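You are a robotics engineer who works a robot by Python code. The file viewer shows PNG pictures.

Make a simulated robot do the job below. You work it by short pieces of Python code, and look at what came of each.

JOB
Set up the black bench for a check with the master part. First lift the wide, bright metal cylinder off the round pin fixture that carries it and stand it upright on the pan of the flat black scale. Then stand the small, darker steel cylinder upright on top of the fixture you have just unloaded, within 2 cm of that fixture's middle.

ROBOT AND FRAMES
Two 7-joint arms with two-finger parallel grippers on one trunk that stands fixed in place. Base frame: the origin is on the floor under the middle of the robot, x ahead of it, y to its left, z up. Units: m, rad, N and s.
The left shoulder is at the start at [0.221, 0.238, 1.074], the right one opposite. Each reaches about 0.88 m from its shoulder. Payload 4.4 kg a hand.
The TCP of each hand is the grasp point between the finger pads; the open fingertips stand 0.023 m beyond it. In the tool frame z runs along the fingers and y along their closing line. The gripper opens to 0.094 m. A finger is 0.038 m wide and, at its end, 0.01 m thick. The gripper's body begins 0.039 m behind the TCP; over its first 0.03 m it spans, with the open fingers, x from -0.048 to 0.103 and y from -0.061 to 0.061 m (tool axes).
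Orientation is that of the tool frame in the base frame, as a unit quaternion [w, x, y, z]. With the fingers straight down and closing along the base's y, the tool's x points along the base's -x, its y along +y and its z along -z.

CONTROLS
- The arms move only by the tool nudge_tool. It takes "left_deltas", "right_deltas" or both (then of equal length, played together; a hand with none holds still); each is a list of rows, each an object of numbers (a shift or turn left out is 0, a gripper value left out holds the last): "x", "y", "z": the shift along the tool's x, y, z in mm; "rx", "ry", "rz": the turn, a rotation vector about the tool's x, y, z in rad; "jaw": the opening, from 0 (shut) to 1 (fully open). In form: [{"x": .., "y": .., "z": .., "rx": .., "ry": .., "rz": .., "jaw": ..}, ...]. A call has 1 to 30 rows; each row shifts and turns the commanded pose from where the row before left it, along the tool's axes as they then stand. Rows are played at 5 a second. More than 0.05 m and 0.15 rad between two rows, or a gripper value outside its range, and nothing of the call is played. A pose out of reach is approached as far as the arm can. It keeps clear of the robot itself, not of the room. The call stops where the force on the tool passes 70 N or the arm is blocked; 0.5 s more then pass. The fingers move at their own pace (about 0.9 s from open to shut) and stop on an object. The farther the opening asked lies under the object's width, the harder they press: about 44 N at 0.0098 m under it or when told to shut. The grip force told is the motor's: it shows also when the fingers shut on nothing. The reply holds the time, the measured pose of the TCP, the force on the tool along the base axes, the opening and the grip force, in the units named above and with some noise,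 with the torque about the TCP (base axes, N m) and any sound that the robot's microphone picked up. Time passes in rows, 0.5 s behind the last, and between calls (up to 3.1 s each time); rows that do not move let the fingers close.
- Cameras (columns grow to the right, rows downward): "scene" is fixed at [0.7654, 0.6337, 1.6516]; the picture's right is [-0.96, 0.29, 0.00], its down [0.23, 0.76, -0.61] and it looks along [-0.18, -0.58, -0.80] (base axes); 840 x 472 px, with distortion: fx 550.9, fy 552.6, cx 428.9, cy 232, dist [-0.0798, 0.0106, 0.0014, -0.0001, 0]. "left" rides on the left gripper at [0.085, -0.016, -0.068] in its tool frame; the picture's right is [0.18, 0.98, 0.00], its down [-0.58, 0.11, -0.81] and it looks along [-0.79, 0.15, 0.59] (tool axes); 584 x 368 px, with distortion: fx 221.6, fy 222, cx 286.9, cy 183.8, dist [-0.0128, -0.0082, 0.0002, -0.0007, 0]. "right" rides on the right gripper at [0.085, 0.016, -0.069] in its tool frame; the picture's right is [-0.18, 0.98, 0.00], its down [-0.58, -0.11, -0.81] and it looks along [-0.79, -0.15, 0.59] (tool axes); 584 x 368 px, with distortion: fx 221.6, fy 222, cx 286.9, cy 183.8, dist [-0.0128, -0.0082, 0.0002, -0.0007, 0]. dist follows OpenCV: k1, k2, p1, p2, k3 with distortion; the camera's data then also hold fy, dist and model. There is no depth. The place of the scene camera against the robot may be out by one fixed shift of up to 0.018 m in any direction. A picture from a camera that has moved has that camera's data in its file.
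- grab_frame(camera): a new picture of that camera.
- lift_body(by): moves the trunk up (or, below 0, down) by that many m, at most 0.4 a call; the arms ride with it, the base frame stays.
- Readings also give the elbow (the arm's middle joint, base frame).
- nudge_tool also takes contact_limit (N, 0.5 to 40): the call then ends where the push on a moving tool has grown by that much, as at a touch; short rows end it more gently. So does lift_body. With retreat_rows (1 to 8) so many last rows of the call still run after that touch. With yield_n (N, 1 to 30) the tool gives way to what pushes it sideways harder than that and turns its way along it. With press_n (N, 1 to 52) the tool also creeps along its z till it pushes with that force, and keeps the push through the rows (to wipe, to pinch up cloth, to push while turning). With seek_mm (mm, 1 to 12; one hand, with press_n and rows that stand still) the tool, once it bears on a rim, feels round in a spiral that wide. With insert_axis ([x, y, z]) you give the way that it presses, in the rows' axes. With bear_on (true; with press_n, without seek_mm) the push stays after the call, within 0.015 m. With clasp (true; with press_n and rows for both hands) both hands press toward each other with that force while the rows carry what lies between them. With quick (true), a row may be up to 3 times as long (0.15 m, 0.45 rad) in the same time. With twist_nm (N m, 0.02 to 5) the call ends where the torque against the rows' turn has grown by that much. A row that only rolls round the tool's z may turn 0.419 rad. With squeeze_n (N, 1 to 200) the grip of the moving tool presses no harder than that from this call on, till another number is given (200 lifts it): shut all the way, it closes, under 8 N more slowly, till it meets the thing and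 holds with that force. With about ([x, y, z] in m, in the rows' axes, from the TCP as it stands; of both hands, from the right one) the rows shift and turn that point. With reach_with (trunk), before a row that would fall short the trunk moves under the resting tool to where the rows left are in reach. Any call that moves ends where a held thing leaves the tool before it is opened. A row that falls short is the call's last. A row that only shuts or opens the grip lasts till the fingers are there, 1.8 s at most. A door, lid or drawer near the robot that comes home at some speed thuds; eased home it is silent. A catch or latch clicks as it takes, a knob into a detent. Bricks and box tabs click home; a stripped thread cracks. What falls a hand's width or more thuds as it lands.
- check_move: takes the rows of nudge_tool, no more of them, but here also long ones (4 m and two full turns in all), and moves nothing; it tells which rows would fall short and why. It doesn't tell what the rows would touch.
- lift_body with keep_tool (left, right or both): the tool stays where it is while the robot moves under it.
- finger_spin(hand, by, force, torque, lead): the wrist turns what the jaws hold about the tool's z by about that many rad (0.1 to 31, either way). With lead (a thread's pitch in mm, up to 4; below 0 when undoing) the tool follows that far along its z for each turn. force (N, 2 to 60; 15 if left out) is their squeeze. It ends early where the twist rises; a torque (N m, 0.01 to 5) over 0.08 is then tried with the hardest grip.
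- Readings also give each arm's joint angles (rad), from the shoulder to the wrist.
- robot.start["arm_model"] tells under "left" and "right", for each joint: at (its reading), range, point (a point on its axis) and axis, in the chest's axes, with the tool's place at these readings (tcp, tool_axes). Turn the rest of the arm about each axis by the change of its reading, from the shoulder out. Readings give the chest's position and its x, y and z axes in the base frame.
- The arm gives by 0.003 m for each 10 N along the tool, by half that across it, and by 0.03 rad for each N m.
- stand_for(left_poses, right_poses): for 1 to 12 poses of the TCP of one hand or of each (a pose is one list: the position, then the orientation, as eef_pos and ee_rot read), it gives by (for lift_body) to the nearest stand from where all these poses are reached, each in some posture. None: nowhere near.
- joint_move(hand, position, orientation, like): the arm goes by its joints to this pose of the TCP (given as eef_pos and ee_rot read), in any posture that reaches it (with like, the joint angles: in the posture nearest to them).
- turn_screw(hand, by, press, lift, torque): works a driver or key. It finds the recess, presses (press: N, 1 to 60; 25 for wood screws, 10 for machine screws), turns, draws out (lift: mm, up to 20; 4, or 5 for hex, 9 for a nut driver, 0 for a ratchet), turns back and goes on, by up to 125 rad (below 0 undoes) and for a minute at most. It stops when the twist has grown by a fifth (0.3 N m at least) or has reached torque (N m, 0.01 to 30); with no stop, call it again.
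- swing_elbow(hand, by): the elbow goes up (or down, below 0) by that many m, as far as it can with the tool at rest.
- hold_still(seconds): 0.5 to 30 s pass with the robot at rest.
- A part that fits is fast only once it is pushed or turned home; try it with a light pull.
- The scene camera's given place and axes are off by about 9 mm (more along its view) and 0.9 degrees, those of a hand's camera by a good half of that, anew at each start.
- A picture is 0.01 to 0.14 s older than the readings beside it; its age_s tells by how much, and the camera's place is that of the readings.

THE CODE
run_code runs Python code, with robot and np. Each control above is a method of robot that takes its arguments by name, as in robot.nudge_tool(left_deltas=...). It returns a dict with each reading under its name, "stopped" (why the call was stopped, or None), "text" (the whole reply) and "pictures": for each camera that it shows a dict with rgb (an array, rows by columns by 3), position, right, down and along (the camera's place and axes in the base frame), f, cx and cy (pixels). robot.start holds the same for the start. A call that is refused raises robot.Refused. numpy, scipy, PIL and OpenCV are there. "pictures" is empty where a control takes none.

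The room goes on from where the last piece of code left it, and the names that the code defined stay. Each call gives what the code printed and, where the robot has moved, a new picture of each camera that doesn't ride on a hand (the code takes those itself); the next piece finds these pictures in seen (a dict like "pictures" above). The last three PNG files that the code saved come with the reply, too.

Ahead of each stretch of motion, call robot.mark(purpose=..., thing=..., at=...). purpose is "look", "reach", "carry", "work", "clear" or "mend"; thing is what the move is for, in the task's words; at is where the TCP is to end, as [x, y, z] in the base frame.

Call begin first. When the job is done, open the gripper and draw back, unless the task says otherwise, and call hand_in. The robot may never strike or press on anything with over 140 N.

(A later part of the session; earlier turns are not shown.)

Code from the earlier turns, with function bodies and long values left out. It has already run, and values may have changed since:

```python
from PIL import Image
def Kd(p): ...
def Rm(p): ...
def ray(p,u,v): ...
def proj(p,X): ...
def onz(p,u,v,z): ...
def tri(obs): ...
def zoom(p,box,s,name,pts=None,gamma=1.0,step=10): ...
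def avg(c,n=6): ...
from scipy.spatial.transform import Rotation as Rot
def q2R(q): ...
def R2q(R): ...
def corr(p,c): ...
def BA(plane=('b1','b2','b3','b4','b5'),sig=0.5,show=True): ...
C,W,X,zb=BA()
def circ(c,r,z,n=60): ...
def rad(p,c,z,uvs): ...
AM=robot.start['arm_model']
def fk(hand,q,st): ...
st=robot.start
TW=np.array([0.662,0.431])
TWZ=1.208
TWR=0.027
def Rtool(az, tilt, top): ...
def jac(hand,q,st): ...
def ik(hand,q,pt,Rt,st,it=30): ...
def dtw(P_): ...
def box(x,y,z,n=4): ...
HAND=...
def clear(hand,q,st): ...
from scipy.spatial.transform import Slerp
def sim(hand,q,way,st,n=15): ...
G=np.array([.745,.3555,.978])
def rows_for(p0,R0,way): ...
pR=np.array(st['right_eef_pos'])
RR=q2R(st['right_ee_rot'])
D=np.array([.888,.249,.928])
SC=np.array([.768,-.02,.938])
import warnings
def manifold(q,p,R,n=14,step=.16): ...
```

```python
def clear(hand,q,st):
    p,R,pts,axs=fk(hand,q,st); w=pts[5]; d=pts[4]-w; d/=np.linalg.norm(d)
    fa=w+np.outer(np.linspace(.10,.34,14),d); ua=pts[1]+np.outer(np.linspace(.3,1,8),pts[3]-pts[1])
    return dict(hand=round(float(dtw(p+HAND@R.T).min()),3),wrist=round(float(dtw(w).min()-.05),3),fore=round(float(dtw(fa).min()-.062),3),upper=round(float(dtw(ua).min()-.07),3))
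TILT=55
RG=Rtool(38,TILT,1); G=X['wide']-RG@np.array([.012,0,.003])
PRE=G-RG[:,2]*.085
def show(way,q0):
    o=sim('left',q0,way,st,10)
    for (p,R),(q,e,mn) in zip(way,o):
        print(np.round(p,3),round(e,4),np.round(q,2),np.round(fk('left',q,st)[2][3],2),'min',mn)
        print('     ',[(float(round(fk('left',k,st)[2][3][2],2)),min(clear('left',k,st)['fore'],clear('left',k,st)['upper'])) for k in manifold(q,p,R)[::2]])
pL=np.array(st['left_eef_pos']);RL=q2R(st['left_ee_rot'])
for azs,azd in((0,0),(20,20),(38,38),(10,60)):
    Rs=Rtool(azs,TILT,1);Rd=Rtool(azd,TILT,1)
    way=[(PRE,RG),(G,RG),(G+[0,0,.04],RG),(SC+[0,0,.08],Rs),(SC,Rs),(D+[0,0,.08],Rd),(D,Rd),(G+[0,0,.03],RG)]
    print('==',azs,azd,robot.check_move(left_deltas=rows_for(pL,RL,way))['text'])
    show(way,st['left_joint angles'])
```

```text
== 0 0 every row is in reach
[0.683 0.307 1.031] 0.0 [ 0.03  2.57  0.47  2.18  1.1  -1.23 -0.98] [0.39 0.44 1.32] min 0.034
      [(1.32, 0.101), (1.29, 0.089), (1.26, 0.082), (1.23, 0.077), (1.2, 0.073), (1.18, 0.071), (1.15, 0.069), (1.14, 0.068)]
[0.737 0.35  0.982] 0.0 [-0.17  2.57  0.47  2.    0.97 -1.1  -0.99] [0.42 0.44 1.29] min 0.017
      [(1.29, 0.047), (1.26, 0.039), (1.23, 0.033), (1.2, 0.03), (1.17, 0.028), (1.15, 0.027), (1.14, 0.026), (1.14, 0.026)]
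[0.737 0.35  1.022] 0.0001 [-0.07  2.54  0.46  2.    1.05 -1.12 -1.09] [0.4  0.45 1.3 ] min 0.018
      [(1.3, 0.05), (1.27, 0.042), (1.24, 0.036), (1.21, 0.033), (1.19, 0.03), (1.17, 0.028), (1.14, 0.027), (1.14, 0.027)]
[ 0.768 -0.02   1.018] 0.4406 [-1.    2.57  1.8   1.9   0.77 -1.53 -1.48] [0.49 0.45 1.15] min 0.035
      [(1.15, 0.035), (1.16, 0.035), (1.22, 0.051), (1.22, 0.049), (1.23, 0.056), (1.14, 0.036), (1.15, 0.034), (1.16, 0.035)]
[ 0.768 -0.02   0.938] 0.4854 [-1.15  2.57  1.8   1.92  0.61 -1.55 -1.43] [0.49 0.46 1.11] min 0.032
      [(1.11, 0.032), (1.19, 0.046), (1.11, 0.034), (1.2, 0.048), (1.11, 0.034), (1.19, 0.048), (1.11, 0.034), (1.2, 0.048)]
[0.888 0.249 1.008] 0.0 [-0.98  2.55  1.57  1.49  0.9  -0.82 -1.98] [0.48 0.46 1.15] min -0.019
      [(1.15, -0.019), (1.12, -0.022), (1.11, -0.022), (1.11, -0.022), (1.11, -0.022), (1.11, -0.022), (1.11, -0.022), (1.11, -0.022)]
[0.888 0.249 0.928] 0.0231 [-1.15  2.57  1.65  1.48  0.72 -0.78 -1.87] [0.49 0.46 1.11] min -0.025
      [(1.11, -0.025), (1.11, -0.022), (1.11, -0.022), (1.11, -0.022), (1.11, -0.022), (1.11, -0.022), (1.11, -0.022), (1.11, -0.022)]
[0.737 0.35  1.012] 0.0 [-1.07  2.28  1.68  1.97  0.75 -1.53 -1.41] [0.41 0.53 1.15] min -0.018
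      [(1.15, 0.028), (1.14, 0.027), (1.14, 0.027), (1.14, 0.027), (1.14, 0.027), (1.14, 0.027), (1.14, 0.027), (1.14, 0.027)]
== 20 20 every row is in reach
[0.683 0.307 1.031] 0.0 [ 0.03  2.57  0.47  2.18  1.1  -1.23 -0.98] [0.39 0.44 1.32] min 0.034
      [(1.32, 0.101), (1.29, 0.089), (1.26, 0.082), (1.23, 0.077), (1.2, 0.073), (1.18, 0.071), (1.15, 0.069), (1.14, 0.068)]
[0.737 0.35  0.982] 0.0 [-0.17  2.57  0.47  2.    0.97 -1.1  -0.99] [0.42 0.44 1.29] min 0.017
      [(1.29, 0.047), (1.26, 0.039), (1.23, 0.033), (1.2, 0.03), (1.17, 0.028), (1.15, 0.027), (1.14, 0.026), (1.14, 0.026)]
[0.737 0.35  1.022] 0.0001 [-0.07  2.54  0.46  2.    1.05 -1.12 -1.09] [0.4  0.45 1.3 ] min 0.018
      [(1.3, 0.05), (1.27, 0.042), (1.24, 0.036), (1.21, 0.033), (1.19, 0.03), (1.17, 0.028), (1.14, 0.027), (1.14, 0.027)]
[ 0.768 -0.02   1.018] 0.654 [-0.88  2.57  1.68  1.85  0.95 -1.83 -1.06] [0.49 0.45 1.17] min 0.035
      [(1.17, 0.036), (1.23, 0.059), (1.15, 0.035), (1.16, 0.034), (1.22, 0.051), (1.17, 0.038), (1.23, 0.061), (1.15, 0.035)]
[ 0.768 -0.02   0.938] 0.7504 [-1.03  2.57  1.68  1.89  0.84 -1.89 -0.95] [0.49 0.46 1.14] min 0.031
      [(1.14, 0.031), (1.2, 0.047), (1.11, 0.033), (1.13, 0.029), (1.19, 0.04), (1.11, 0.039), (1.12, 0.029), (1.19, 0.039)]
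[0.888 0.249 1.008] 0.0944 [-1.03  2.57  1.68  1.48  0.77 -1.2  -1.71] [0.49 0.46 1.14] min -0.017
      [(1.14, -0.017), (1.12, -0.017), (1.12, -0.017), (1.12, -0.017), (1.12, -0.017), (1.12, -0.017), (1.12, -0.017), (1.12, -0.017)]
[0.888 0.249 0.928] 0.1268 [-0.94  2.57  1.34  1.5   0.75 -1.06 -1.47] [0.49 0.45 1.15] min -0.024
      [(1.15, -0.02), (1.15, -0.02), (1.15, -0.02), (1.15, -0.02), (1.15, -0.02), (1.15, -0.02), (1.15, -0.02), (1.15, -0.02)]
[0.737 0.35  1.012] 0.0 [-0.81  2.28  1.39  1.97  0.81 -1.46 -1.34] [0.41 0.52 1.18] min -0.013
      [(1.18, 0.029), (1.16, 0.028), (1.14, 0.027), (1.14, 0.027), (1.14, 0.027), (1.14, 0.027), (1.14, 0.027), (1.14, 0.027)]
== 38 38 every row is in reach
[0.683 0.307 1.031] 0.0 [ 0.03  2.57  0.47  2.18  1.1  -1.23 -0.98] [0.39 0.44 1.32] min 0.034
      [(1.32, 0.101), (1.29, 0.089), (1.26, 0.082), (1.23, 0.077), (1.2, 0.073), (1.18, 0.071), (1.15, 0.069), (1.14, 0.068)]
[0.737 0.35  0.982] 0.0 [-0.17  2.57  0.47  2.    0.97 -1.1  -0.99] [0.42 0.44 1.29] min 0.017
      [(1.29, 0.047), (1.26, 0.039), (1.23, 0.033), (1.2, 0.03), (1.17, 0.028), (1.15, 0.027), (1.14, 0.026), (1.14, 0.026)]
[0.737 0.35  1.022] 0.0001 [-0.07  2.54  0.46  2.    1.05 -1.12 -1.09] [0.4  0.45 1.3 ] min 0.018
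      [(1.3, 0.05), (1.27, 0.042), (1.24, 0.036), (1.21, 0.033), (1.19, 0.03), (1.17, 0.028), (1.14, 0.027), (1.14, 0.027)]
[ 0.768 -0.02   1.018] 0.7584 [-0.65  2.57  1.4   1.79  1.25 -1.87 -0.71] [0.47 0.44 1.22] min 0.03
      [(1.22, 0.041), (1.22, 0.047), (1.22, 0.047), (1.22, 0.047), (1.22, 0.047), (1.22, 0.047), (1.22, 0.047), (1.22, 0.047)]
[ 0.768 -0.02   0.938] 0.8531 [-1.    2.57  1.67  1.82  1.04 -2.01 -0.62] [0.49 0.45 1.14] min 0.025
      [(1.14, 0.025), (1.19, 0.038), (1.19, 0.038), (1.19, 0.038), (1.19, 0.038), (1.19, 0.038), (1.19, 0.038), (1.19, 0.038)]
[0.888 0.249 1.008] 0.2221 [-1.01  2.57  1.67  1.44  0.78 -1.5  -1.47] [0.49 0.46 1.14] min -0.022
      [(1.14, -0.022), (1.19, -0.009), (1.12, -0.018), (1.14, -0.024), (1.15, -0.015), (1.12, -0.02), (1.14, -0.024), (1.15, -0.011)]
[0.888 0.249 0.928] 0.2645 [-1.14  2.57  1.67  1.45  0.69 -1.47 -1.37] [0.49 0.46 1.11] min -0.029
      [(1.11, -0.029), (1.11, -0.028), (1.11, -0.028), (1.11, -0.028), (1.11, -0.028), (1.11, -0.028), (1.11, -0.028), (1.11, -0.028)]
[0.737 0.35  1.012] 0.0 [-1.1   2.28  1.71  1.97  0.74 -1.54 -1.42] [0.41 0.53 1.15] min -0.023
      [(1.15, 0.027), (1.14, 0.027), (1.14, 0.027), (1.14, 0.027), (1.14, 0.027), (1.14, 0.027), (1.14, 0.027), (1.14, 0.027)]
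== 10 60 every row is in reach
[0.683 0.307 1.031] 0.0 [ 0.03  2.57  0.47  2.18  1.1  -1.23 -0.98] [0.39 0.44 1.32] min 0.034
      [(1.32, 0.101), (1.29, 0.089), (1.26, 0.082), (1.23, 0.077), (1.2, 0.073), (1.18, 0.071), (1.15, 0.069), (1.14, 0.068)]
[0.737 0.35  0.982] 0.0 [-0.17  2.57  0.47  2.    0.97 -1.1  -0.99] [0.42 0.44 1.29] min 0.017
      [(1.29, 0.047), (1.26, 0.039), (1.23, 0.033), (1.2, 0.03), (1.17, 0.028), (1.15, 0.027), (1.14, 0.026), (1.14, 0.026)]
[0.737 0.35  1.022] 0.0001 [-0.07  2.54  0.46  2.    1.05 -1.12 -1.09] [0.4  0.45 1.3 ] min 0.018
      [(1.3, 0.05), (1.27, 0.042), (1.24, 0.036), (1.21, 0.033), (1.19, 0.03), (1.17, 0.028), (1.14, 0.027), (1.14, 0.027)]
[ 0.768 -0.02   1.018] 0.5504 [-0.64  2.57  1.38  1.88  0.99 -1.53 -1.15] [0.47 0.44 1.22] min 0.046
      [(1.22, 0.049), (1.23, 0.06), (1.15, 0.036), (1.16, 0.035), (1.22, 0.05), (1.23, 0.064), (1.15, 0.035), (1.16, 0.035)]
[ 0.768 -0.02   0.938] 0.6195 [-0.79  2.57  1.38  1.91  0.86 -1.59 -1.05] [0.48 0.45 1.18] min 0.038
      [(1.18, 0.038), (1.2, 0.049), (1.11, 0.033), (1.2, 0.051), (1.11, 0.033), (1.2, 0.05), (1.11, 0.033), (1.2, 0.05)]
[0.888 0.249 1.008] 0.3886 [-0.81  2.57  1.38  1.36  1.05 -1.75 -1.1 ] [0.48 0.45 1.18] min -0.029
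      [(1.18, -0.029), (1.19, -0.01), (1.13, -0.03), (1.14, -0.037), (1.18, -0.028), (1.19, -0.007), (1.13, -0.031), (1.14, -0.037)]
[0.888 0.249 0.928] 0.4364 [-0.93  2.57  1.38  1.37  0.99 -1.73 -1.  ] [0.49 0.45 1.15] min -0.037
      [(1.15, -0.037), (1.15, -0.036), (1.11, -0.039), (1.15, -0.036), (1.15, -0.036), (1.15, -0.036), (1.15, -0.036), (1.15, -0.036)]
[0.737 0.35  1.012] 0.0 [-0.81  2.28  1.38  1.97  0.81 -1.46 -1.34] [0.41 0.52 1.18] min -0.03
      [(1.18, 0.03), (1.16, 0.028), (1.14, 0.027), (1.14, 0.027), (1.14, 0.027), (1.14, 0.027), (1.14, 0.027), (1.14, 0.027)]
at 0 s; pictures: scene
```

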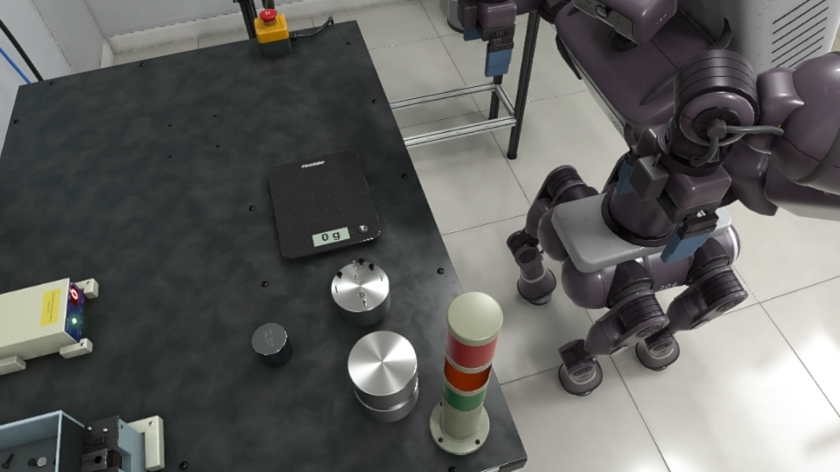

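```python
m=AM['left']; _P=np.array(m['point']);_A=np.array(m['axis']);_A/=np.linalg.norm(_A,axis=1)[:,None];_at=np.array(m['at']);RG_=np.array(m['range'])
_K=[np.array([[0,-a[2],a[1]],[a[2],0,-a[0]],[-a[1],a[0],0]]) for a in _A]; _K2=[k@k for k in _K]; I3=np.eye(3)
_T=np.array(m['tool_axes']).T; U,_,Vt=np.linalg.svd(_T); _T=U@Vt; _tcp=np.array(m['tcp'])
fk_old=fk
def fk(hand,q,st):
    if hand!='left': return fk_old(hand,q,st)
    R=np.array(st['chest axes']).T; t=np.array(st['chest position']); pts=np.zeros((7,3)); axs=np.zeros((7,3))
    d=np.asarray(q)-_at; s=np.sin(d);c=1-np.cos(d)
    for i in range(7):
        pts[i]=R@_P[i]+t; axs[i]=R@_A[i]; R=R@(I3+s[i]*_K[i]+c[i]*_K2[i]); t=pts[i]-R@_P[i]
    return R@_tcp+t,R@_T,pts,axs
rng=np.random.default_rng(0)
def allsol(p,R,n=150):
    out=[]
    for i in range(n):
        q,e=ik('left',rng.uniform(RG_[:,0],RG_[:,1]),p,R,st,60)
        if e<1e-3 and q[5]<0 and all(np.abs(q-k).max()>.25 for k in out): out.append(q)
    return sorted(out,key=lambda q:q[2])
for name,p,R in [('start',pL,RL),('G',G,RG),('SC',SC,Rtool(0,55,1)),('D',D,Rtool(20,55,1))]:
    print(name)
    for q in allsol(p,R): print('  ',np.round(q,2),np.round(fk('left',q,st)[2][3],2),clear('left',q,st))
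```

```text
start
   [ 2.94  2.11 -1.5   2.44  2.34 -2.01  1.08] [0.24 0.6  1.15] {'hand': 0.193, 'wrist': 0.221, 'fore': 0.222, 'upper': 0.334}
   [ 2.53  2.13 -1.11  2.43  2.36 -1.94  1.01] [0.22 0.6  1.17] {'hand': 0.193, 'wrist': 0.221, 'fore': 0.23, 'upper': 0.344}
   [ 2.21  2.18 -0.84  2.42  2.38 -1.88  0.94] [0.2  0.59 1.19] {'hand': 0.193, 'wrist': 0.221, 'fore': 0.238, 'upper': 0.354}
   [ 1.88  2.3  -0.59  2.41  2.41 -1.77  0.82] [0.16 0.57 1.23] {'hand': 0.193, 'wrist': 0.221, 'fore': 0.253, 'upper': 0.369}
   [ 1.56  2.56 -0.46  2.39  2.5  -1.56  0.56] [0.1  0.51 1.3 ] {'hand': 0.193, 'wrist': 0.221, 'fore': 0.277, 'upper': 0.392}
   [ 2.43  0.01  1.03  2.43 -2.37 -1.95 -2.14] [0.55 0.07 1.17] {'hand': 0.193, 'wrist': 0.221, 'fore': 0.189, 'upper': 0.275}
   [ 2.87 -0.15  1.43  2.44 -2.4  -1.61 -1.78] [0.45 0.   1.29] {'hand': 0.193, 'wrist': 0.221, 'fore': 0.233, 'upper': 0.354}
   [-0.15  1.76  1.59  2.33  2.33 -2.01  1.1 ] [0.25 0.61 1.16] {'hand': 0.193, 'wrist': 0.221, 'fore': 0.221, 'upper': 0.342}
   [-0.71  1.73  2.07  2.34  2.3  -1.93  1.03] [0.22 0.6  1.18] {'hand': 0.193, 'wrist': 0.221, 'fore': 0.23, 'upper': 0.361}
   [-1.15  1.65  2.42  2.36  2.3  -1.82  0.93] [0.19 0.6  1.21] {'hand': 0.193, 'wrist': 0.221, 'fore': 0.242, 'upper': 0.381}
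G
   [ 2.87  1.32 -2.57  2.1   0.83 -1.22 -0.98] [0.44 0.47 1.28] {'hand': 0.018, 'wrist': 0.089, 'fore': 0.032, 'upper': 0.139}
   [ 2.67  1.44 -2.28  2.11  0.79 -1.34 -1.1 ] [0.44 0.5  1.24] {'hand': 0.018, 'wrist': 0.089, 'fore': 0.025, 'upper': 0.14}
   [ 2.14  1.54 -1.61  2.12  0.72 -1.52 -1.29] [0.43 0.54 1.16] {'hand': 0.018, 'wrist': 0.089, 'fore': 0.02, 'upper': 0.156}
   [ 1.84  1.52 -1.25  2.12  0.68 -1.6  -1.39] [0.43 0.55 1.12] {'hand': 0.018, 'wrist': 0.089, 'fore': 0.019, 'upper': 0.161}
   [ 1.56  1.45 -0.9   2.11  0.62 -1.69 -1.5 ] [0.43 0.55 1.07] {'hand': 0.018, 'wrist': 0.089, 'fore': 0.018, 'upper': 0.163}
   [ 1.25  1.22 -0.43  2.09  0.42 -1.84 -1.77] [0.43 0.53 0.97] {'hand': 0.018, 'wrist': 0.089, 'fore': 0.021, 'upper': 0.153}
   [ 1.12  0.86 -0.09  2.09  0.08 -1.94 -2.19] [0.44 0.46 0.86] {'hand': 0.018, 'wrist': 0.089, 'fore': 0.036, 'upper': 0.127}
   [ 1.14  0.49  0.15  2.09 -0.27 -1.91 -2.61] [0.45 0.35 0.79] {'hand': 0.018, 'wrist': 0.089, 'fore': 0.067, 'upper': 0.131}
   [ 1.24  0.12  0.42  2.09 -0.58 -1.73 -3.  ] [0.46 0.21 0.78] {'hand': 0.018, 'wrist': 0.089, 'fore': 0.103, 'upper': 0.201}
   [-0.17  2.57  0.47  2.    0.97 -1.1  -0.99] [0.42 0.44 1.29] {'hand': 0.018, 'wrist': 0.089, 'fore': 0.047, 'upper': 0.158}
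   [ 1.42 -0.17  0.7   2.1  -0.77 -1.51  3.  ] [0.46 0.1  0.82] {'hand': 0.018, 'wrist': 0.089, 'fore': 0.134, 'upper': 0.285}
   [ 1.73 -0.39  1.11  2.11 -0.89 -1.23  2.74] [0.47 0.01 0.9 ] {'hand': 0.018, 'wrist': 0.089, 'fore': 0.16, 'upper': 0.341}
   [-0.77  2.31  1.26  1.98  0.79 -1.41 -1.26] [0.42 0.52 1.19] {'hand': 0.018, 'wrist': 0.089, 'fore': 0.029, 'upper': 0.161}
   [-1.13  2.3   1.68  1.97  0.69 -1.51 -1.37] [0.42 0.53 1.14] {'hand': 0.018, 'wrist': 0.089, 'fore': 0.027, 'upper': 0.168}
   [ 2.66 -0.28  2.27  2.11 -0.78 -0.56  2.01] [ 0.48 -0.03  1.18] {'hand': 0.018, 'wrist': 0.089, 'fore': 0.171, 'upper': 0.354}
   [ 2.86 -0.07  2.55  2.1  -0.42 -0.38  1.46] [0.48 0.02 1.26] {'hand': 0.018, 'wrist': 0.089, 'fore': 0.157, 'upper': 0.336}
SC
   [ 2.9   0.34 -2.57  1.83  0.89 -0.73 -0.62] [0.51 0.13 1.32] {'hand': 0.361, 'wrist': 0.375, 'fore': 0.275, 'upper': 0.262}
   [ 2.61  0.65 -2.14  1.84  0.81 -1.08 -1.01] [0.57 0.24 1.25] {'hand': 0.361, 'wrist': 0.375, 'fore': 0.125, 'upper': 0.12}
   [ 2.12  0.77 -1.51  1.85  0.6  -1.43 -1.43] [0.59 0.32 1.1 ] {'hand': 0.361, 'wrist': 0.375, 'fore': 0.035, 'upper': 0.036}
   [ 1.81  0.7  -1.12  1.84  0.41 -1.59 -1.71] [0.58 0.32 0.99] {'hand': 0.361, 'wrist': 0.375, 'fore': 0.036, 'upper': 0.04}
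   [ 1.6   0.56 -0.84  1.84  0.21 -1.67 -1.97] [0.56 0.3  0.91] {'hand': 0.361, 'wrist': 0.375, 'fore': 0.069, 'upper': 0.073}
   [ 1.3   0.06 -0.32  1.82 -0.29 -1.65 -2.6 ] [0.46 0.17 0.79] {'hand': 0.361, 'wrist': 0.375, 'fore': 0.237, 'upper': 0.233}
   [ 1.24 -0.29 -0.04  1.82 -0.57 -1.48 -2.95] [0.4  0.06 0.79] {'hand': 0.361, 'wrist': 0.375, 'fore': 0.35, 'upper': 0.351}
D
   [ 2.64  0.88 -2.56  1.61  0.85 -0.76 -0.99] [0.55 0.34 1.26] {'hand': 0.173, 'wrist': 0.172, 'fore': 0.036, 'upper': 0.062}
   [ 1.96  1.15 -1.44  1.62  0.61 -1.21 -1.58] [0.53 0.45 1.09] {'hand': 0.173, 'wrist': 0.172, 'fore': -0.031, 'upper': 0.035}
   [ 1.76  1.11 -1.14  1.62  0.52 -1.29 -1.72] [0.53 0.46 1.04] {'hand': 0.173, 'wrist': 0.172, 'fore': -0.029, 'upper': 0.041}
   [ 1.51  0.95 -0.7   1.61  0.35 -1.41 -1.97] [0.52 0.44 0.95] {'hand': 0.173, 'wrist': 0.172, 'fore': -0.015, 'upper': 0.048}
   [ 1.37  0.74 -0.37  1.6   0.15 -1.47 -2.23] [0.51 0.39 0.88] {'hand': 0.173, 'wrist': 0.172, 'fore': 0.015, 'upper': 0.062}
   [ 1.31  0.34  0.08  1.6  -0.21 -1.46 -2.67] [0.49 0.28 0.81] {'hand': 0.173, 'wrist': 0.172, 'fore': 0.1, 'upper': 0.133}
   [ 1.38  0.03  0.42  1.6  -0.47 -1.34 -3.  ] [0.49 0.17 0.82] {'hand': 0.173, 'wrist': 0.172, 'fore': 0.152, 'upper': 0.22}
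   [ 1.58 -0.24  0.84  1.61 -0.68 -1.15  2.97] [0.48 0.07 0.86] {'hand': 0.173, 'wrist': 0.172, 'fore': 0.183, 'upper': 0.304}
   [ 1.76 -0.34  1.15  1.62 -0.77 -1.01  2.79] [0.49 0.02 0.91] {'hand': 0.173, 'wrist': 0.172, 'fore': 0.197, 'upper': 0.33}
   [ 2.43 -0.29  2.16  1.62 -0.86 -0.55  2.19] [ 0.51 -0.01  1.1 ] {'hand': 0.173, 'wrist': 0.172, 'fore': 0.21, 'upper': 0.34}
   [ 2.59 -0.16  2.45  1.61 -0.74 -0.39  1.86] [0.52 0.01 1.17] {'hand': 0.173, 'wrist': 0.172, 'fore': 0.203, 'upper': 0.327}
at 0 s; pictures: none, as the robot has not moved
```

```python
def ik3(q,p,R,q3,it=40):
    q=np.array(q,float); q[2]=q3; act=np.ones(7);act[2]=0
    for i in range(it):
        pp,RR_,pts,J=jac('left',q,st); e=np.r_[p-pp,Rot.from_matrix(R@RR_.T).as_rotvec()]
        if np.linalg.norm(e)<2e-4: break
        J=J*act; dq=J.T@np.linalg.solve(J@J.T+1e-4*np.eye(6),e); dq*=min(1,.3/np.abs(dq).max()); q=q+dq
    return q,np.linalg.norm(e)
QA=np.array([2.6,1.0,-2.2,1.9,.8,-1.2,-1.1])
def prof(p,R,q3s=(-2.5,-2.2,-1.9,-1.5,-1.1,-.7)):
    q=QA;o=[]
    for q3 in q3s:
        q,e=ik3(q,p,R,q3); c=clear('left',q,st); o.append(min(c['fore'],c['upper']) if e<1e-3 else np.nan)
    return o
R=Rtool(30,55,1)
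print('     ',np.round(np.arange(.6,.9,.04),2))
for y in np.arange(.3,-.11,-.04):
    print(round(y,2),[int(1000*np.nanmin(prof(np.array([x,y,1.06])+R[:,2]*.162,R,(-1.9,-1.5,-1.1))+[1])) for x in np.arange(.6,.9,.04)])
q0=np.array(st['left_joint angles'])
for PRE_ in (G-RG[:,2]*.085,G-RG[:,2]*.11+[0,0,.01]):
  for q3 in(-2.4,-2.1):
    q1,e=ik3(QA,PRE_,RG,q3); print(np.round(PRE_,3),np.round(q1,2),e)
    for s in np.linspace(0,1,9):
        q=q0+(q1-q0)*s; o=fk('left',q,st); print('   ',np.round(o[0],3),np.round(o[1][:,2],2),np.round(o[2][3],2),clear('left',q,st))
```

```text
[0.6  0.64 0.68 0.72 0.76 0.8  0.84 0.88]
0.3 [35, 5, -20, -41, -58, -69, -70, -62]
0.26 [41, 15, -9, -29, -44, -53, -55, -44]
0.22 [40, 18, -3, -20, -33, -41, -40, -28]
0.18 [32, 14, -2, -16, -26, -30, -26, -11]
0.14 [17, 6, -5, -14, -20, -21, -13, 7]
0.1 [0, -6, -11, -16, -17, -11, 4, 32]
0.06 [-11, -13, -13, -11, -4, 9, 31, 64]
0.02 [4, 4, 6, 12, 23, 39, 63, 101]
-0.02 [34, 34, 37, 44, 56, 74, 101, 145]
-0.06 [66, 67, 73, 81, 93, 112, 143, 207]
-0.1 [102, 103, 109, 119, 133, 154, 192, 1000]
[0.683 0.307 1.031] [ 2.93  1.4  -2.4   2.28  0.94 -1.45 -1.02] 2.2753324888935548e-07
    [0.403 0.345 1.158] [-0. -0. -1.] [0.1  0.52 1.3 ] {'hand': 0.192, 'wrist': 0.219, 'fore': 0.274, 'upper': 0.391}
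    [0.438 0.375 1.127] [ 0.05 -0.04 -1.  ] [0.13 0.56 1.25] {'hand': 0.153, 'wrist': 0.177, 'fore': 0.237, 'upper': 0.379}
    [0.477 0.387 1.093] [ 0.09 -0.04 -1.  ] [0.17 0.58 1.22] {'hand': 0.11, 'wrist': 0.133, 'fore': 0.194, 'upper': 0.364}
    [0.518 0.382 1.059] [ 0.13  0.   -0.99] [0.22 0.6  1.19] {'hand': 0.06, 'wrist': 0.095, 'fore': 0.15, 'upper': 0.34}
    [0.558 0.366 1.031] [ 0.18  0.08 -0.98] [0.28 0.59 1.18] {'hand': 0.034, 'wrist': 0.077, 'fore': 0.11, 'upper': 0.306}
    [0.594 0.344 1.012] [ 0.25  0.18 -0.95] [0.33 0.58 1.19] {'hand': 0.029, 'wrist': 0.082, 'fore': 0.08, 'upper': 0.263}
    [0.627 0.324 1.004] [ 0.36  0.3  -0.88] [0.37 0.56 1.21] {'hand': 0.006, 'wrist': 0.105, 'fore': 0.069, 'upper': 0.216}
    [0.656 0.311 1.01 ] [ 0.5   0.42 -0.76] [0.41 0.53 1.24] {'hand': 0.021, 'wrist': 0.13, 'fore': 0.07, 'upper': 0.178}
    [0.683 0.307 1.031] [ 0.65  0.5  -0.57] [0.42 0.49 1.29] {'hand': 0.034, 'wrist': 0.145, 'fore': 0.074, 'upper': 0.164}
[0.683 0.307 1.031] [ 2.69  1.49 -2.1   2.29  0.9  -1.57 -1.12] 3.0402797688656405e-07
    [0.403 0.345 1.158] [-0. -0. -1.] [0.1  0.52 1.3 ] {'hand': 0.192, 'wrist': 0.219, 'fore': 0.274, 'upper': 0.391}
    [0.435 0.376 1.131] [ 0.05 -0.   -1.  ] [0.13 0.55 1.26] {'hand': 0.155, 'wrist': 0.18, 'fore': 0.24, 'upper': 0.38}
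    [0.471 0.393 1.1  ] [ 0.09  0.02 -1.  ] [0.17 0.58 1.23] {'hand': 0.115, 'wrist': 0.14, 'fore': 0.201, 'upper': 0.367}
    [0.51  0.396 1.07 ] [ 0.13  0.08 -0.99] [0.21 0.59 1.2 ] {'hand': 0.066, 'wrist': 0.104, 'fore': 0.16, 'upper': 0.346}
    [0.55  0.387 1.044] [ 0.19  0.15 -0.97] [0.26 0.59 1.19] {'hand': 0.032, 'wrist': 0.082, 'fore': 0.122, 'upper': 0.318}
    [0.588 0.37  1.026] [ 0.27  0.25 -0.93] [0.31 0.59 1.18] {'hand': 0.008, 'wrist': 0.078, 'fore': 0.09, 'upper': 0.28}
    [0.623 0.349 1.017] [ 0.37  0.35 -0.86] [0.36 0.57 1.19] {'hand': -0.012, 'wrist': 0.094, 'fore': 0.072, 'upper': 0.238}
    [0.655 0.327 1.018] [ 0.5   0.44 -0.74] [0.4  0.54 1.21] {'hand': 0.012, 'wrist': 0.12, 'fore': 0.068, 'upper': 0.192}
    [0.683 0.307 1.031] [ 0.65  0.5  -0.57] [0.43 0.51 1.24] {'hand': 0.034, 'wrist': 0.145, 'fore': 0.067, 'upper': 0.156}
[0.666 0.294 1.055] [ 3.01  1.39 -2.4   2.32  1.01 -1.48 -1.03] 8.201019531481492e-07
    [0.403 0.345 1.158] [-0. -0. -1.] [0.1  0.52 1.3 ] {'hand': 0.192, 'wrist': 0.219, 'fore': 0.274, 'upper': 0.391}
    [0.435 0.373 1.128] [ 0.05 -0.04 -1.  ] [0.13 0.56 1.25] {'hand': 0.155, 'wrist': 0.179, 'fore': 0.238, 'upper': 0.379}
    [0.473 0.382 1.095] [ 0.09 -0.05 -1.  ] [0.17 0.58 1.21] {'hand': 0.113, 'wrist': 0.137, 'fore': 0.197, 'upper': 0.364}
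    [0.512 0.374 1.064] [ 0.12 -0.01 -0.99] [0.23 0.6  1.19] {'hand': 0.067, 'wrist': 0.102, 'fore': 0.153, 'upper': 0.34}
    [0.55  0.355 1.04 ] [ 0.17  0.06 -0.98] [0.28 0.59 1.18] {'hand': 0.045, 'wrist': 0.087, 'fore': 0.114, 'upper': 0.305}
    [0.585 0.332 1.025] [ 0.25  0.17 -0.95] [0.33 0.58 1.19] {'hand': 0.038, 'wrist': 0.096, 'fore': 0.088, 'upper': 0.262}
    [0.615 0.311 1.021] [ 0.37  0.29 -0.88] [0.37 0.55 1.22] {'hand': 0.021, 'wrist': 0.121, 'fore': 0.081, 'upper': 0.217}
    [0.643 0.298 1.03 ] [ 0.5   0.41 -0.76] [0.4  0.52 1.25] {'hand': 0.038, 'wrist': 0.147, 'fore': 0.083, 'upper': 0.184}
    [0.666 0.294 1.055] [ 0.65  0.5  -0.57] [0.41 0.49 1.3 ] {'hand': 0.046, 'wrist': 0.163, 'fore': 0.091, 'upper': 0.178}
[0.666 0.294 1.055] [ 2.77  1.48 -2.1   2.33  0.97 -1.61 -1.11] 5.366787994118584e-07
    [0.403 0.345 1.158] [-0. -0. -1.] [0.1  0.52 1.3 ] {'hand': 0.192, 'wrist': 0.219, 'fore': 0.274, 'upper': 0.391}
    [0.433 0.374 1.132] [ 0.05 -0.01 -1.  ] [0.13 0.55 1.26] {'hand': 0.158, 'wrist': 0.183, 'fore': 0.241, 'upper': 0.38}
    [0.467 0.388 1.102] [ 0.09  0.01 -1.  ] [0.17 0.58 1.22] {'hand': 0.118, 'wrist': 0.145, 'fore': 0.204, 'upper': 0.367}
    [0.504 0.388 1.075] [ 0.13  0.06 -0.99] [0.21 0.59 1.2 ] {'hand': 0.072, 'wrist': 0.112, 'fore': 0.164, 'upper': 0.346}
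    [0.542 0.377 1.052] [ 0.18  0.14 -0.97] [0.26 0.59 1.19] {'hand': 0.043, 'wrist': 0.091, 'fore': 0.127, 'upper': 0.317}
    [0.578 0.358 1.038] [ 0.27  0.24 -0.93] [0.31 0.59 1.19] {'hand': 0.023, 'wrist': 0.091, 'fore': 0.097, 'upper': 0.28}
    [0.611 0.336 1.033] [ 0.37  0.34 -0.86] [0.36 0.57 1.2 ] {'hand': 0.004, 'wrist': 0.11, 'fore': 0.082, 'upper': 0.237}
    [0.641 0.314 1.038] [ 0.51  0.44 -0.74] [0.39 0.54 1.22] {'hand': 0.03, 'wrist': 0.137, 'fore': 0.081, 'upper': 0.193}
    [0.666 0.294 1.055] [ 0.65  0.5  -0.57] [0.42 0.51 1.26] {'hand': 0.046, 'wrist': 0.163, 'fore': 0.081, 'upper': 0.163}
at 0 s; pictures: none, as the robot has not moved
```

```python
import time
sh=np.array([.222,.238,1.074]); res={}
t0=time.time()
for el in(50,80,110):
    d=np.array([np.cos(np.radians(el))*.87,.5,np.sin(np.radians(el))*.87]); d/=np.linalg.norm(d)
    x=np.cross([0,1,0],d);x/=np.linalg.norm(x); R=np.stack([x,np.cross(d,x),d],1); o=[]
    for L in np.arange(.86,1.16,.03):
        r=robot.stand_for(left_poses=[list(map(float,list(sh+d*L)+R2q(R)))]); o.append((round(float(L),2),r['by']))
        if r['by'] is None: break
    res[el]=(d,o); print(el,np.round(d,2),o,time.time()-t0)
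```

```text
50 [0.56 0.5  0.66] [(0.86, 0.1), (0.89, None)] 0.10420727729797363
80 [0.15 0.5  0.85] [(0.86, 0.2), (0.89, 0.2), (0.92, 0.2), (0.95, 0.2), (0.98, 0.2), (1.01, None)] 0.41005611419677734
110 [-0.3   0.5   0.81] [(0.86, 0.1), (0.89, 0.2), (0.92, 0.2), (0.95, 0.2), (0.98, 0.2), (1.01, 0.2), (1.04, 0.2), (1.07, None)] 0.8317322731018066
at 0 s; pictures: scene
```

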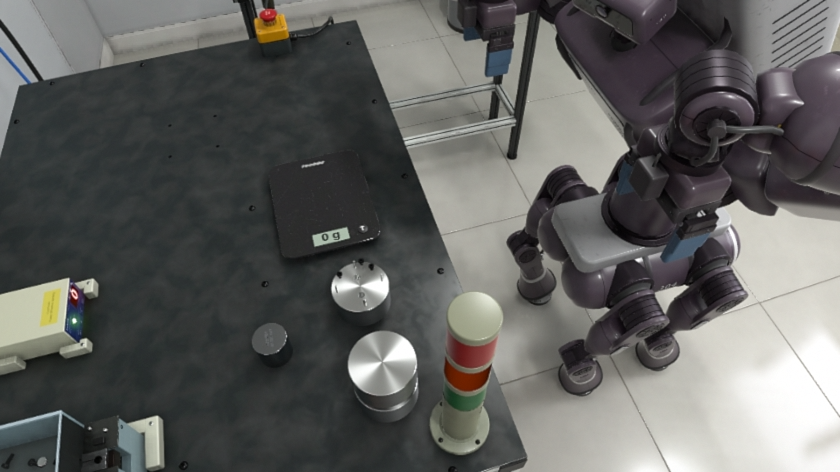

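```python
B={}
def by_at(d,L):
    x=np.cross([0,1,0],d);x/=np.linalg.norm(x); R=np.stack([x,np.cross(d,x),d],1)
    return robot.stand_for(left_poses=[list(map(float,list(sh+d*L)+R2q(R)))])['by']
for el in(20,35,50,65,80,95,110,130,150):
    d=np.array([np.cos(np.radians(el))*.8,.6,np.sin(np.radians(el))*.8]); d/=np.linalg.norm(d)
    o=[(L,by_at(d,L)) for L in np.arange(.80,1.12,.005)]
    e={}
    for L,b in o:
        if b is not None: e[b]=round(float(L),3)
    print(el,e)
    for b,L in e.items(): B.setdefault(b,[]).append((el,sh+d*(L-.162)))
```

```text
20 {0.0: 0.845}
35 {0.0: 0.845}
50 {0.1: 0.86, 0.2: 0.865}
65 {0.2: 0.92}
80 {0.1: 0.815, 0.2: 0.97}
95 {0.1: 0.835, 0.2: 1.01}
110 {0.1: 0.845, 0.2: 1.035}
130 {0.1: 0.85, 0.2: 1.035}
150 {0.1: 0.84, 0.2: 1.005}
at 0 s; pictures: scene
```

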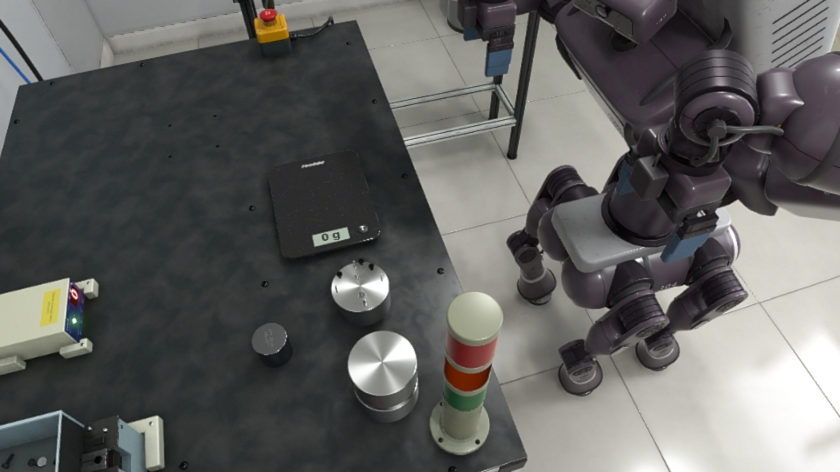

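```python
robot.mark(purpose='reach',thing='wide, bright metal cylinder',at=[float(v) for v in G])
r=robot.lift_body(by=0.15,keep_tool='left'); print(r['text']); st=r
o=fk('left',r['left_joint angles'],r); print(np.round(o[0],4),np.round(o[2],3))
```

```text
time: 3.0
left_eef_pos: [0.402, 0.3459, 1.1588]
left_ee_rot: [0.001, 0.0, 1.0, 0.0]
left_force: [-0.5, 0.6, 0.4]
left_moment: [-0.02, -0.02, 0.04]
left_finger_gap: 0.094
left_grasp_force: 0.0
left_joint angles: [0.867, 1.78, -0.531, 2.368, 1.866, -1.536, 0.915]
left_elbow: [0.1636, 0.5967, 1.3218]
right_eef_pos: [0.4526, -0.0786, 1.2597]
right_ee_rot: [0.001, 0.0, 1.0, 0.001]
right_force: [-0.8, 0.4, 0.2]
right_moment: [0.01, 0.06, 0.01]
right_finger_gap: 0.0942
right_grasp_force: 0.1
right_joint angles: [1.71, 0.937, -0.941, 2.084, 1.932, -1.81, 1.59]
right_elbow: [0.4322, -0.4125, 1.3278]
trunk travel left (down, up): [-0.239, 0.15]
chest position: [0.0623, -0.0003, 1.2294]
chest axes: [[0.9923, 0.0, -0.1239], [0.0, 1.0, 0.0], [0.1239, 0.0, 0.9923]]
[0.402  0.3449 1.1584] [[0.082 0.17  1.227]
 [0.1   0.242 1.232]
 [0.111 0.351 1.258]
 [0.167 0.6   1.323]
 [0.259 0.531 1.329]
 [0.402 0.345 1.32 ]
 [0.402 0.345 1.265]]
at 3 s; pictures: scene
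```

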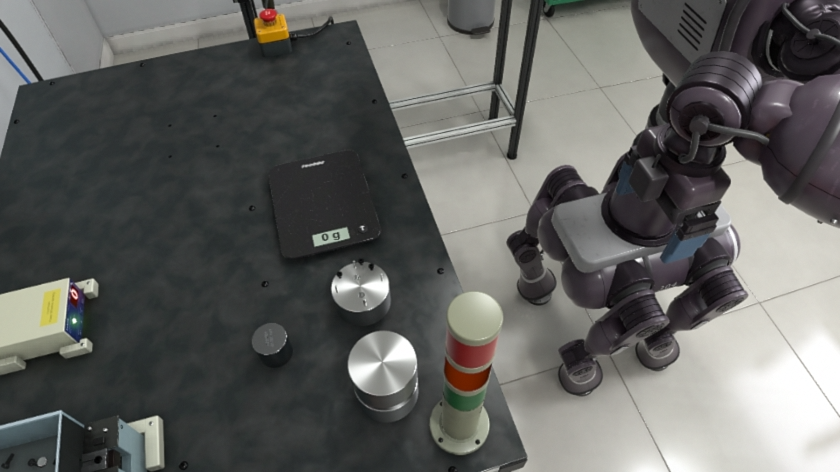

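```python
pL=np.array(st['left_eef_pos']);RL=q2R(st['left_ee_rot'])
def bez(ps,s):
    ps=[np.array(p,float) for p in ps]
    while len(ps)>1: ps=[a+(b-a)*s for a,b in zip(ps[:-1],ps[1:])]
    return ps[0]
def ease(n,a=.2):
    t=(np.arange(n)+.5)/n; v=np.minimum(1,np.minimum(t,1-t)/a); return np.cumsum(v)/v.sum()
def lim(rows): return max(np.linalg.norm([r['x'],r['y'],r['z']]) for r in rows),max(np.linalg.norm([r['rx'],r['ry'],r['rz']]) for r in rows)
def simw(way,q0,every=2):
    o=sim('left',q0,way,st,2)
    for i,((p,R),(q,e,mn)) in enumerate(zip(way,o)):
        if i%every==every-1 or i==len(way)-1: print(np.round(p,3),round(e,4),np.round(q,2),np.round(fk('left',q,st)[2][3],2),clear('left',q,st))
    return q
PRE=G-RG[:,2]*.085
sl=Slerp([0,1],Rot.from_matrix([RL,RG]))
way=[(bez([pL,[.45,.25,1.13],PRE-RG[:,2]*.11,PRE],s),sl(s).as_matrix()) for s in ease(22,.17)]
rows=rows_for(pL,RL,way); print(lim(rows)); print(robot.check_move(left_deltas=rows)['text'])
q=simw(way,st['left_joint angles'])
QA=np.array([1.5,.8,-1.3,1.3,.8,-1.2,-1.3])
for azs,azd in((0,20),(-10,10)):
    Rs=Rtool(azs,TILT,1);Rd=Rtool(azd,TILT,1)
    w2=[(PRE,RG),(G,RG),(G+[0,0,.04],RG),((G+SC)/2+[0,0,.06],Rtool(20,55,1)),(SC+[0,0,.08],Rs),(SC,Rs),(D+[0,0,.08],Rd),(D,Rd),((G+D)/2+[0,0,.06],Rtool(30,55,1)),(G+[0,0,.03],RG)]
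    print(robot.check_move(left_deltas=rows_for(pL,RL,way[1::2]+w2[1:]))['text'])
    for p,R in w2: print(np.round(p,3),prof(p,R))
```

```text
(np.float64(19.623810382379425), np.float64(0.13983951937169167))
every row is in reach
[0.406 0.338 1.156] 0.0 [ 0.9   1.71 -0.54  2.37  1.83 -1.62  0.91] [0.19 0.6  1.31] {'hand': 0.191, 'wrist': 0.219, 'fore': 0.242, 'upper': 0.411}
[0.423 0.316 1.148] 0.0 [ 1.02  1.51 -0.62  2.35  1.73 -1.82  0.84] [0.25 0.59 1.26] {'hand': 0.182, 'wrist': 0.215, 'fore': 0.209, 'upper': 0.35}
[0.45  0.295 1.138] 0.0 [ 1.12  1.34 -0.73  2.29  1.6  -1.99  0.67] [0.3  0.56 1.24] {'hand': 0.16, 'wrist': 0.213, 'fore': 0.181, 'upper': 0.285}
[0.481 0.281 1.127] 0.0 [ 1.29  1.27 -0.97  2.23  1.49 -2.01  0.45] [0.34 0.53 1.25] {'hand': 0.144, 'wrist': 0.214, 'fore': 0.162, 'upper': 0.246}
[0.516 0.272 1.114] 0.0 [ 1.4   1.2  -1.15  2.15  1.35 -2.01  0.18] [0.36 0.51 1.26] {'hand': 0.125, 'wrist': 0.215, 'fore': 0.144, 'upper': 0.216}
[0.552 0.269 1.101] 0.0 [ 1.44  1.14 -1.25  2.08  1.18 -1.99 -0.11] [0.38 0.49 1.26] {'hand': 0.11, 'wrist': 0.214, 'fore': 0.129, 'upper': 0.195}
[0.588 0.271 1.086] 0.0 [ 1.47  1.1  -1.35  2.01  1.02 -1.92 -0.41] [0.39 0.48 1.26] {'hand': 0.097, 'wrist': 0.209, 'fore': 0.117, 'upper': 0.183}
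[0.623 0.278 1.07 ] 0.0 [ 1.49  1.09 -1.44  1.95  0.86 -1.81 -0.68] [0.4  0.48 1.26] {'hand': 0.09, 'wrist': 0.196, 'fore': 0.107, 'upper': 0.178}
[0.654 0.29  1.052] 0.0 [ 1.5   1.09 -1.53  1.89  0.72 -1.65 -0.93] [0.4  0.48 1.26] {'hand': 0.063, 'wrist': 0.176, 'fore': 0.098, 'upper': 0.179}
[0.676 0.302 1.036] 0.0 [ 1.5   1.1  -1.6   1.85  0.62 -1.5  -1.11] [0.39 0.48 1.26] {'hand': 0.039, 'wrist': 0.154, 'fore': 0.09, 'upper': 0.183}
[0.683 0.307 1.031] 0.0 [ 1.5   1.11 -1.62  1.84  0.58 -1.45 -1.16] [0.39 0.48 1.26] {'hand': 0.034, 'wrist': 0.145, 'fore': 0.087, 'upper': 0.185}
every row is in reach
[0.683 0.307 1.031] [0.113, 0.096, 0.088, 0.088, 0.093, 0.104]
[0.737 0.35  0.982] [0.063, 0.05, 0.045, 0.044, 0.047, 0.057]
[0.737 0.35  1.022] [0.063, 0.051, 0.045, 0.043, 0.045, 0.053]
[0.753 0.165 1.02 ] [0.185, 0.139, 0.102, 0.087, 0.099, 0.131]
[ 0.768 -0.02   1.018] [0.302, 0.234, 0.167, 0.124, 0.139, 0.197]
[ 0.768 -0.02   0.938] [0.28, 0.21, 0.159, 0.14, 0.163, 0.225]
[0.888 0.249 1.008] [0.105, 0.081, 0.064, 0.054, 0.056, 0.071]
[0.888 0.249 0.928] [0.111, 0.092, 0.078, 0.07, 0.073, 0.086]
[0.813 0.299 1.015] [0.08, 0.056, 0.042, 0.036, 0.039, 0.053]
[0.737 0.35  1.012] [0.063, 0.051, 0.045, 0.043, 0.046, 0.054]
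every row is in reach
[0.683 0.307 1.031] [0.113, 0.096, 0.088, 0.088, 0.093, 0.104]
[0.737 0.35  0.982] [0.063, 0.05, 0.045, 0.044, 0.047, 0.057]
[0.737 0.35  1.022] [0.063, 0.051, 0.045, 0.043, 0.045, 0.053]
[0.753 0.165 1.02 ] [0.185, 0.139, 0.102, 0.087, 0.099, 0.131]
[ 0.768 -0.02   1.018] [0.283, 0.218, 0.153, 0.112, 0.128, 0.184]
[ 0.768 -0.02   0.938] [0.263, 0.193, 0.143, 0.127, 0.152, 0.212]
[0.888 0.249 1.008] [0.087, 0.064, 0.049, 0.039, 0.041, 0.055]
[0.888 0.249 0.928] [0.092, 0.074, 0.06, 0.053, 0.056, 0.068]
[0.813 0.299 1.015] [0.08, 0.056, 0.042, 0.036, 0.039, 0.053]
[0.737 0.35  1.012] [0.063, 0.051, 0.045, 0.043, 0.046, 0.054]
at 3 s; pictures: scene
```

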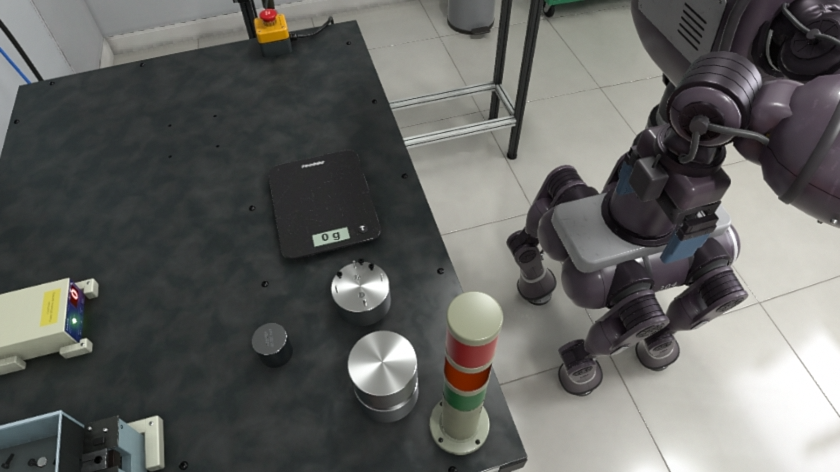

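```python
PRE=G-RG[:,2]*.07
ss=np.linspace(0,1,201); Rs_=[Rtool(180+(38-180)*(1-(1-s)**1.3),55*s**1.6,1) for s in ss]
cum=np.r_[0,np.cumsum([np.linalg.norm(Rot.from_matrix(a.T@b).as_rotvec()) for a,b in zip(Rs_[:-1],Rs_[1:])])];cum/=cum[-1]
sl=Slerp(cum,Rot.from_matrix(Rs_))
way=[(bez([pL,[.48,.28,1.14],PRE-RG[:,2]*.10,PRE],s),sl(min(s,1)).as_matrix()) for s in ease(22,.17)]
rows=rows_for(pL,RL,way); print(lim(rows)); ck=robot.check_move(left_deltas=rows)['text']; print(ck)
o=sim('left',st['left_joint angles'],way,st,2); print(min(k[2] for k in o),min(k[0][5] for k in o),np.round(o[-1][0],2))
if 'every row' in ck and min(k[2] for k in o)>.02 and lim(rows)[1]<.15:
    r=robot.nudge_tool(left_deltas=rows); print(r['text']); st=r; cmd=way[-1]
    L1=avg('left',4); Image.fromarray(L1['rgb']).resize((1168,736),Image.LANCZOS).save('l.png')
```

```text
(np.float64(19.820459516272006), np.float64(0.14902078767191973))
every row is in reach
0.029 -1.9853471878894366 [ 1.27  1.09 -1.32  1.8   0.47 -1.5  -1.33]
time: 7.8
left_eef_pos: [0.693, 0.3136, 1.0213]
left_ee_rot: [-0.151, 0.839, 0.288, 0.436]
left_force: [0.2, 1.1, -0.1]
left_moment: [0.01, -0.02, 0.01]
left_finger_gap: 0.094
left_grasp_force: 0.1
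left_joint angles: [1.401, 1.1, -1.508, 1.798, 0.538, -1.449, -1.23]
left_elbow: [0.3873, 0.4888, 1.2375]
right_eef_pos: [0.4537, -0.0778, 1.261]
right_ee_rot: [0.001, 0.0, 1.0, 0.001]
right_force: [0.2, -0.4, 0.7]
right_moment: [0.02, 0.01, 0.0]
right_finger_gap: 0.0942
right_grasp_force: 0.0
right_joint angles: [1.712, 0.935, -0.939, 2.084, 1.934, -1.812, 1.59]
right_elbow: [0.4322, -0.4125, 1.3278]
left joints allow a turn about the tool's z of: [2.269, -5.76]
trunk travel left (down, up): [-0.239, 0.15]
chest position: [0.0625, -0.0003, 1.2296]
chest axes: [[0.9923, 0.0, -0.1238], [0.0, 1.0, 0.0], [0.1238, 0.0, 0.9923]]
at 8 s; pictures: scene, l.png
```

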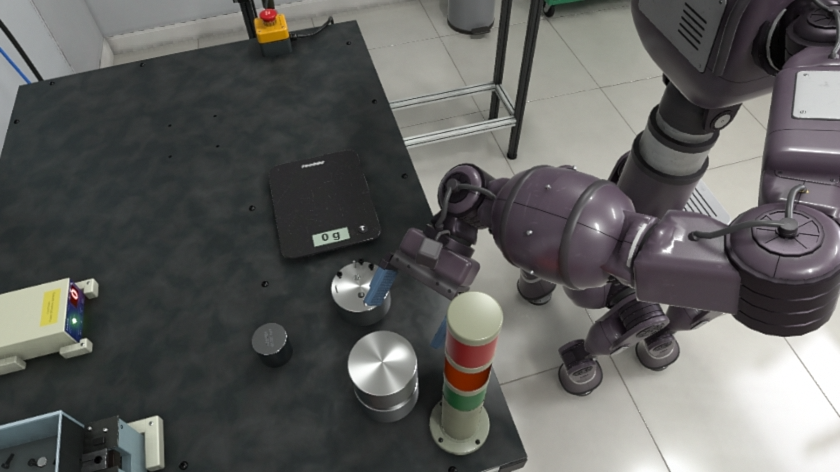

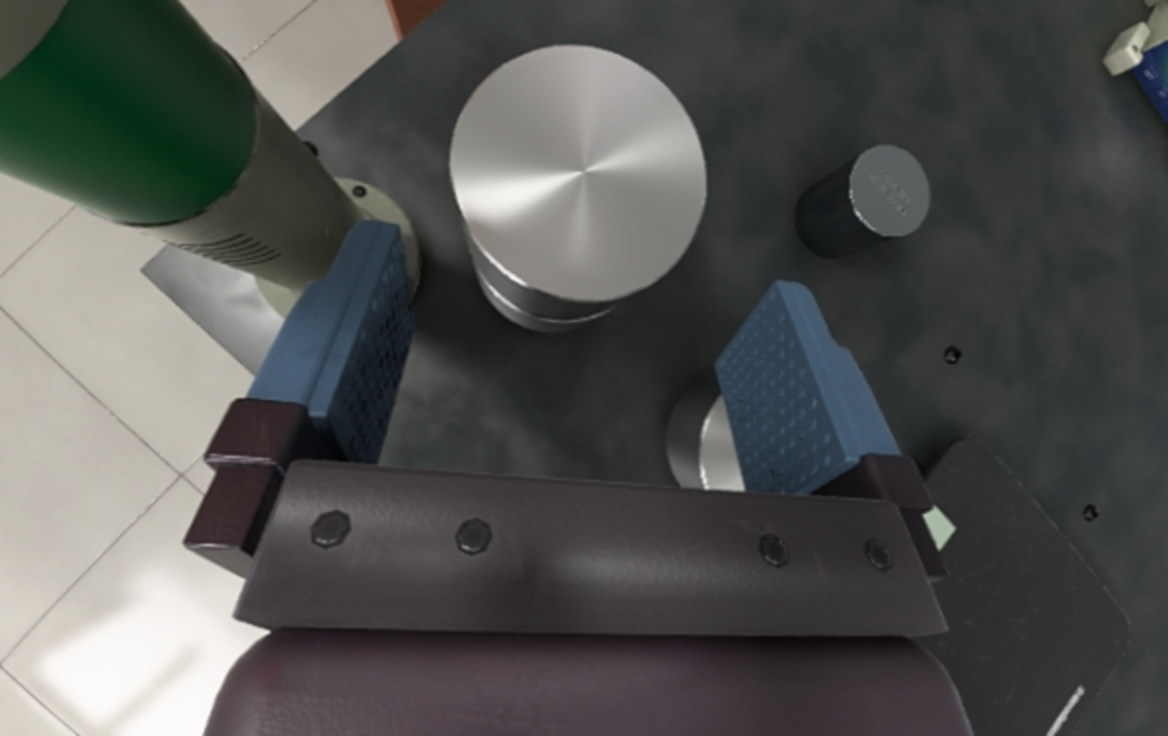

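```python
Lc=corr(L1,C['left'])
pp=proj(Lc,np.r_[np.array([X[n] for n in('wide','dark','b1','b4','corner','lcd1')]),circ(X['wide'],.0437,X['wide'][2])]); print(np.round(pp[:6],1))
zoom(L1,(150,10,380,180),6,'l.png',pp,gamma=.7)
zoom(L1,(345,60,575,300),5,'r.png',pp,gamma=.6)
zoom(L1,(60,95,260,295),6,'s.png',pp,gamma=.5)
for i in range(3):
    r=robot.grab_frame(camera='left'); print(list(r.keys()),r['pictures']['left']['position'],r['pictures']['left']['along'])
```

```text
[[289.5  77.9]
 [445.6  91.3]
 [149.8  72.4]
 [545.6 255.5]
 [ 68.5 130.8]
 [479.1 263. ]]
['stopped', 'text', 'taken', 'pictures'] [0.6774 0.3208 1.1329] [ 0.114  -0.0972 -0.9887]
['stopped', 'text', 'taken', 'pictures'] [0.6774 0.3208 1.1329] [ 0.114  -0.0972 -0.9887]
['stopped', 'text', 'taken', 'pictures'] [0.6774 0.3208 1.1329] [ 0.114  -0.0972 -0.9887]
at 8 s; pictures: l.png, r.png, s.png
```

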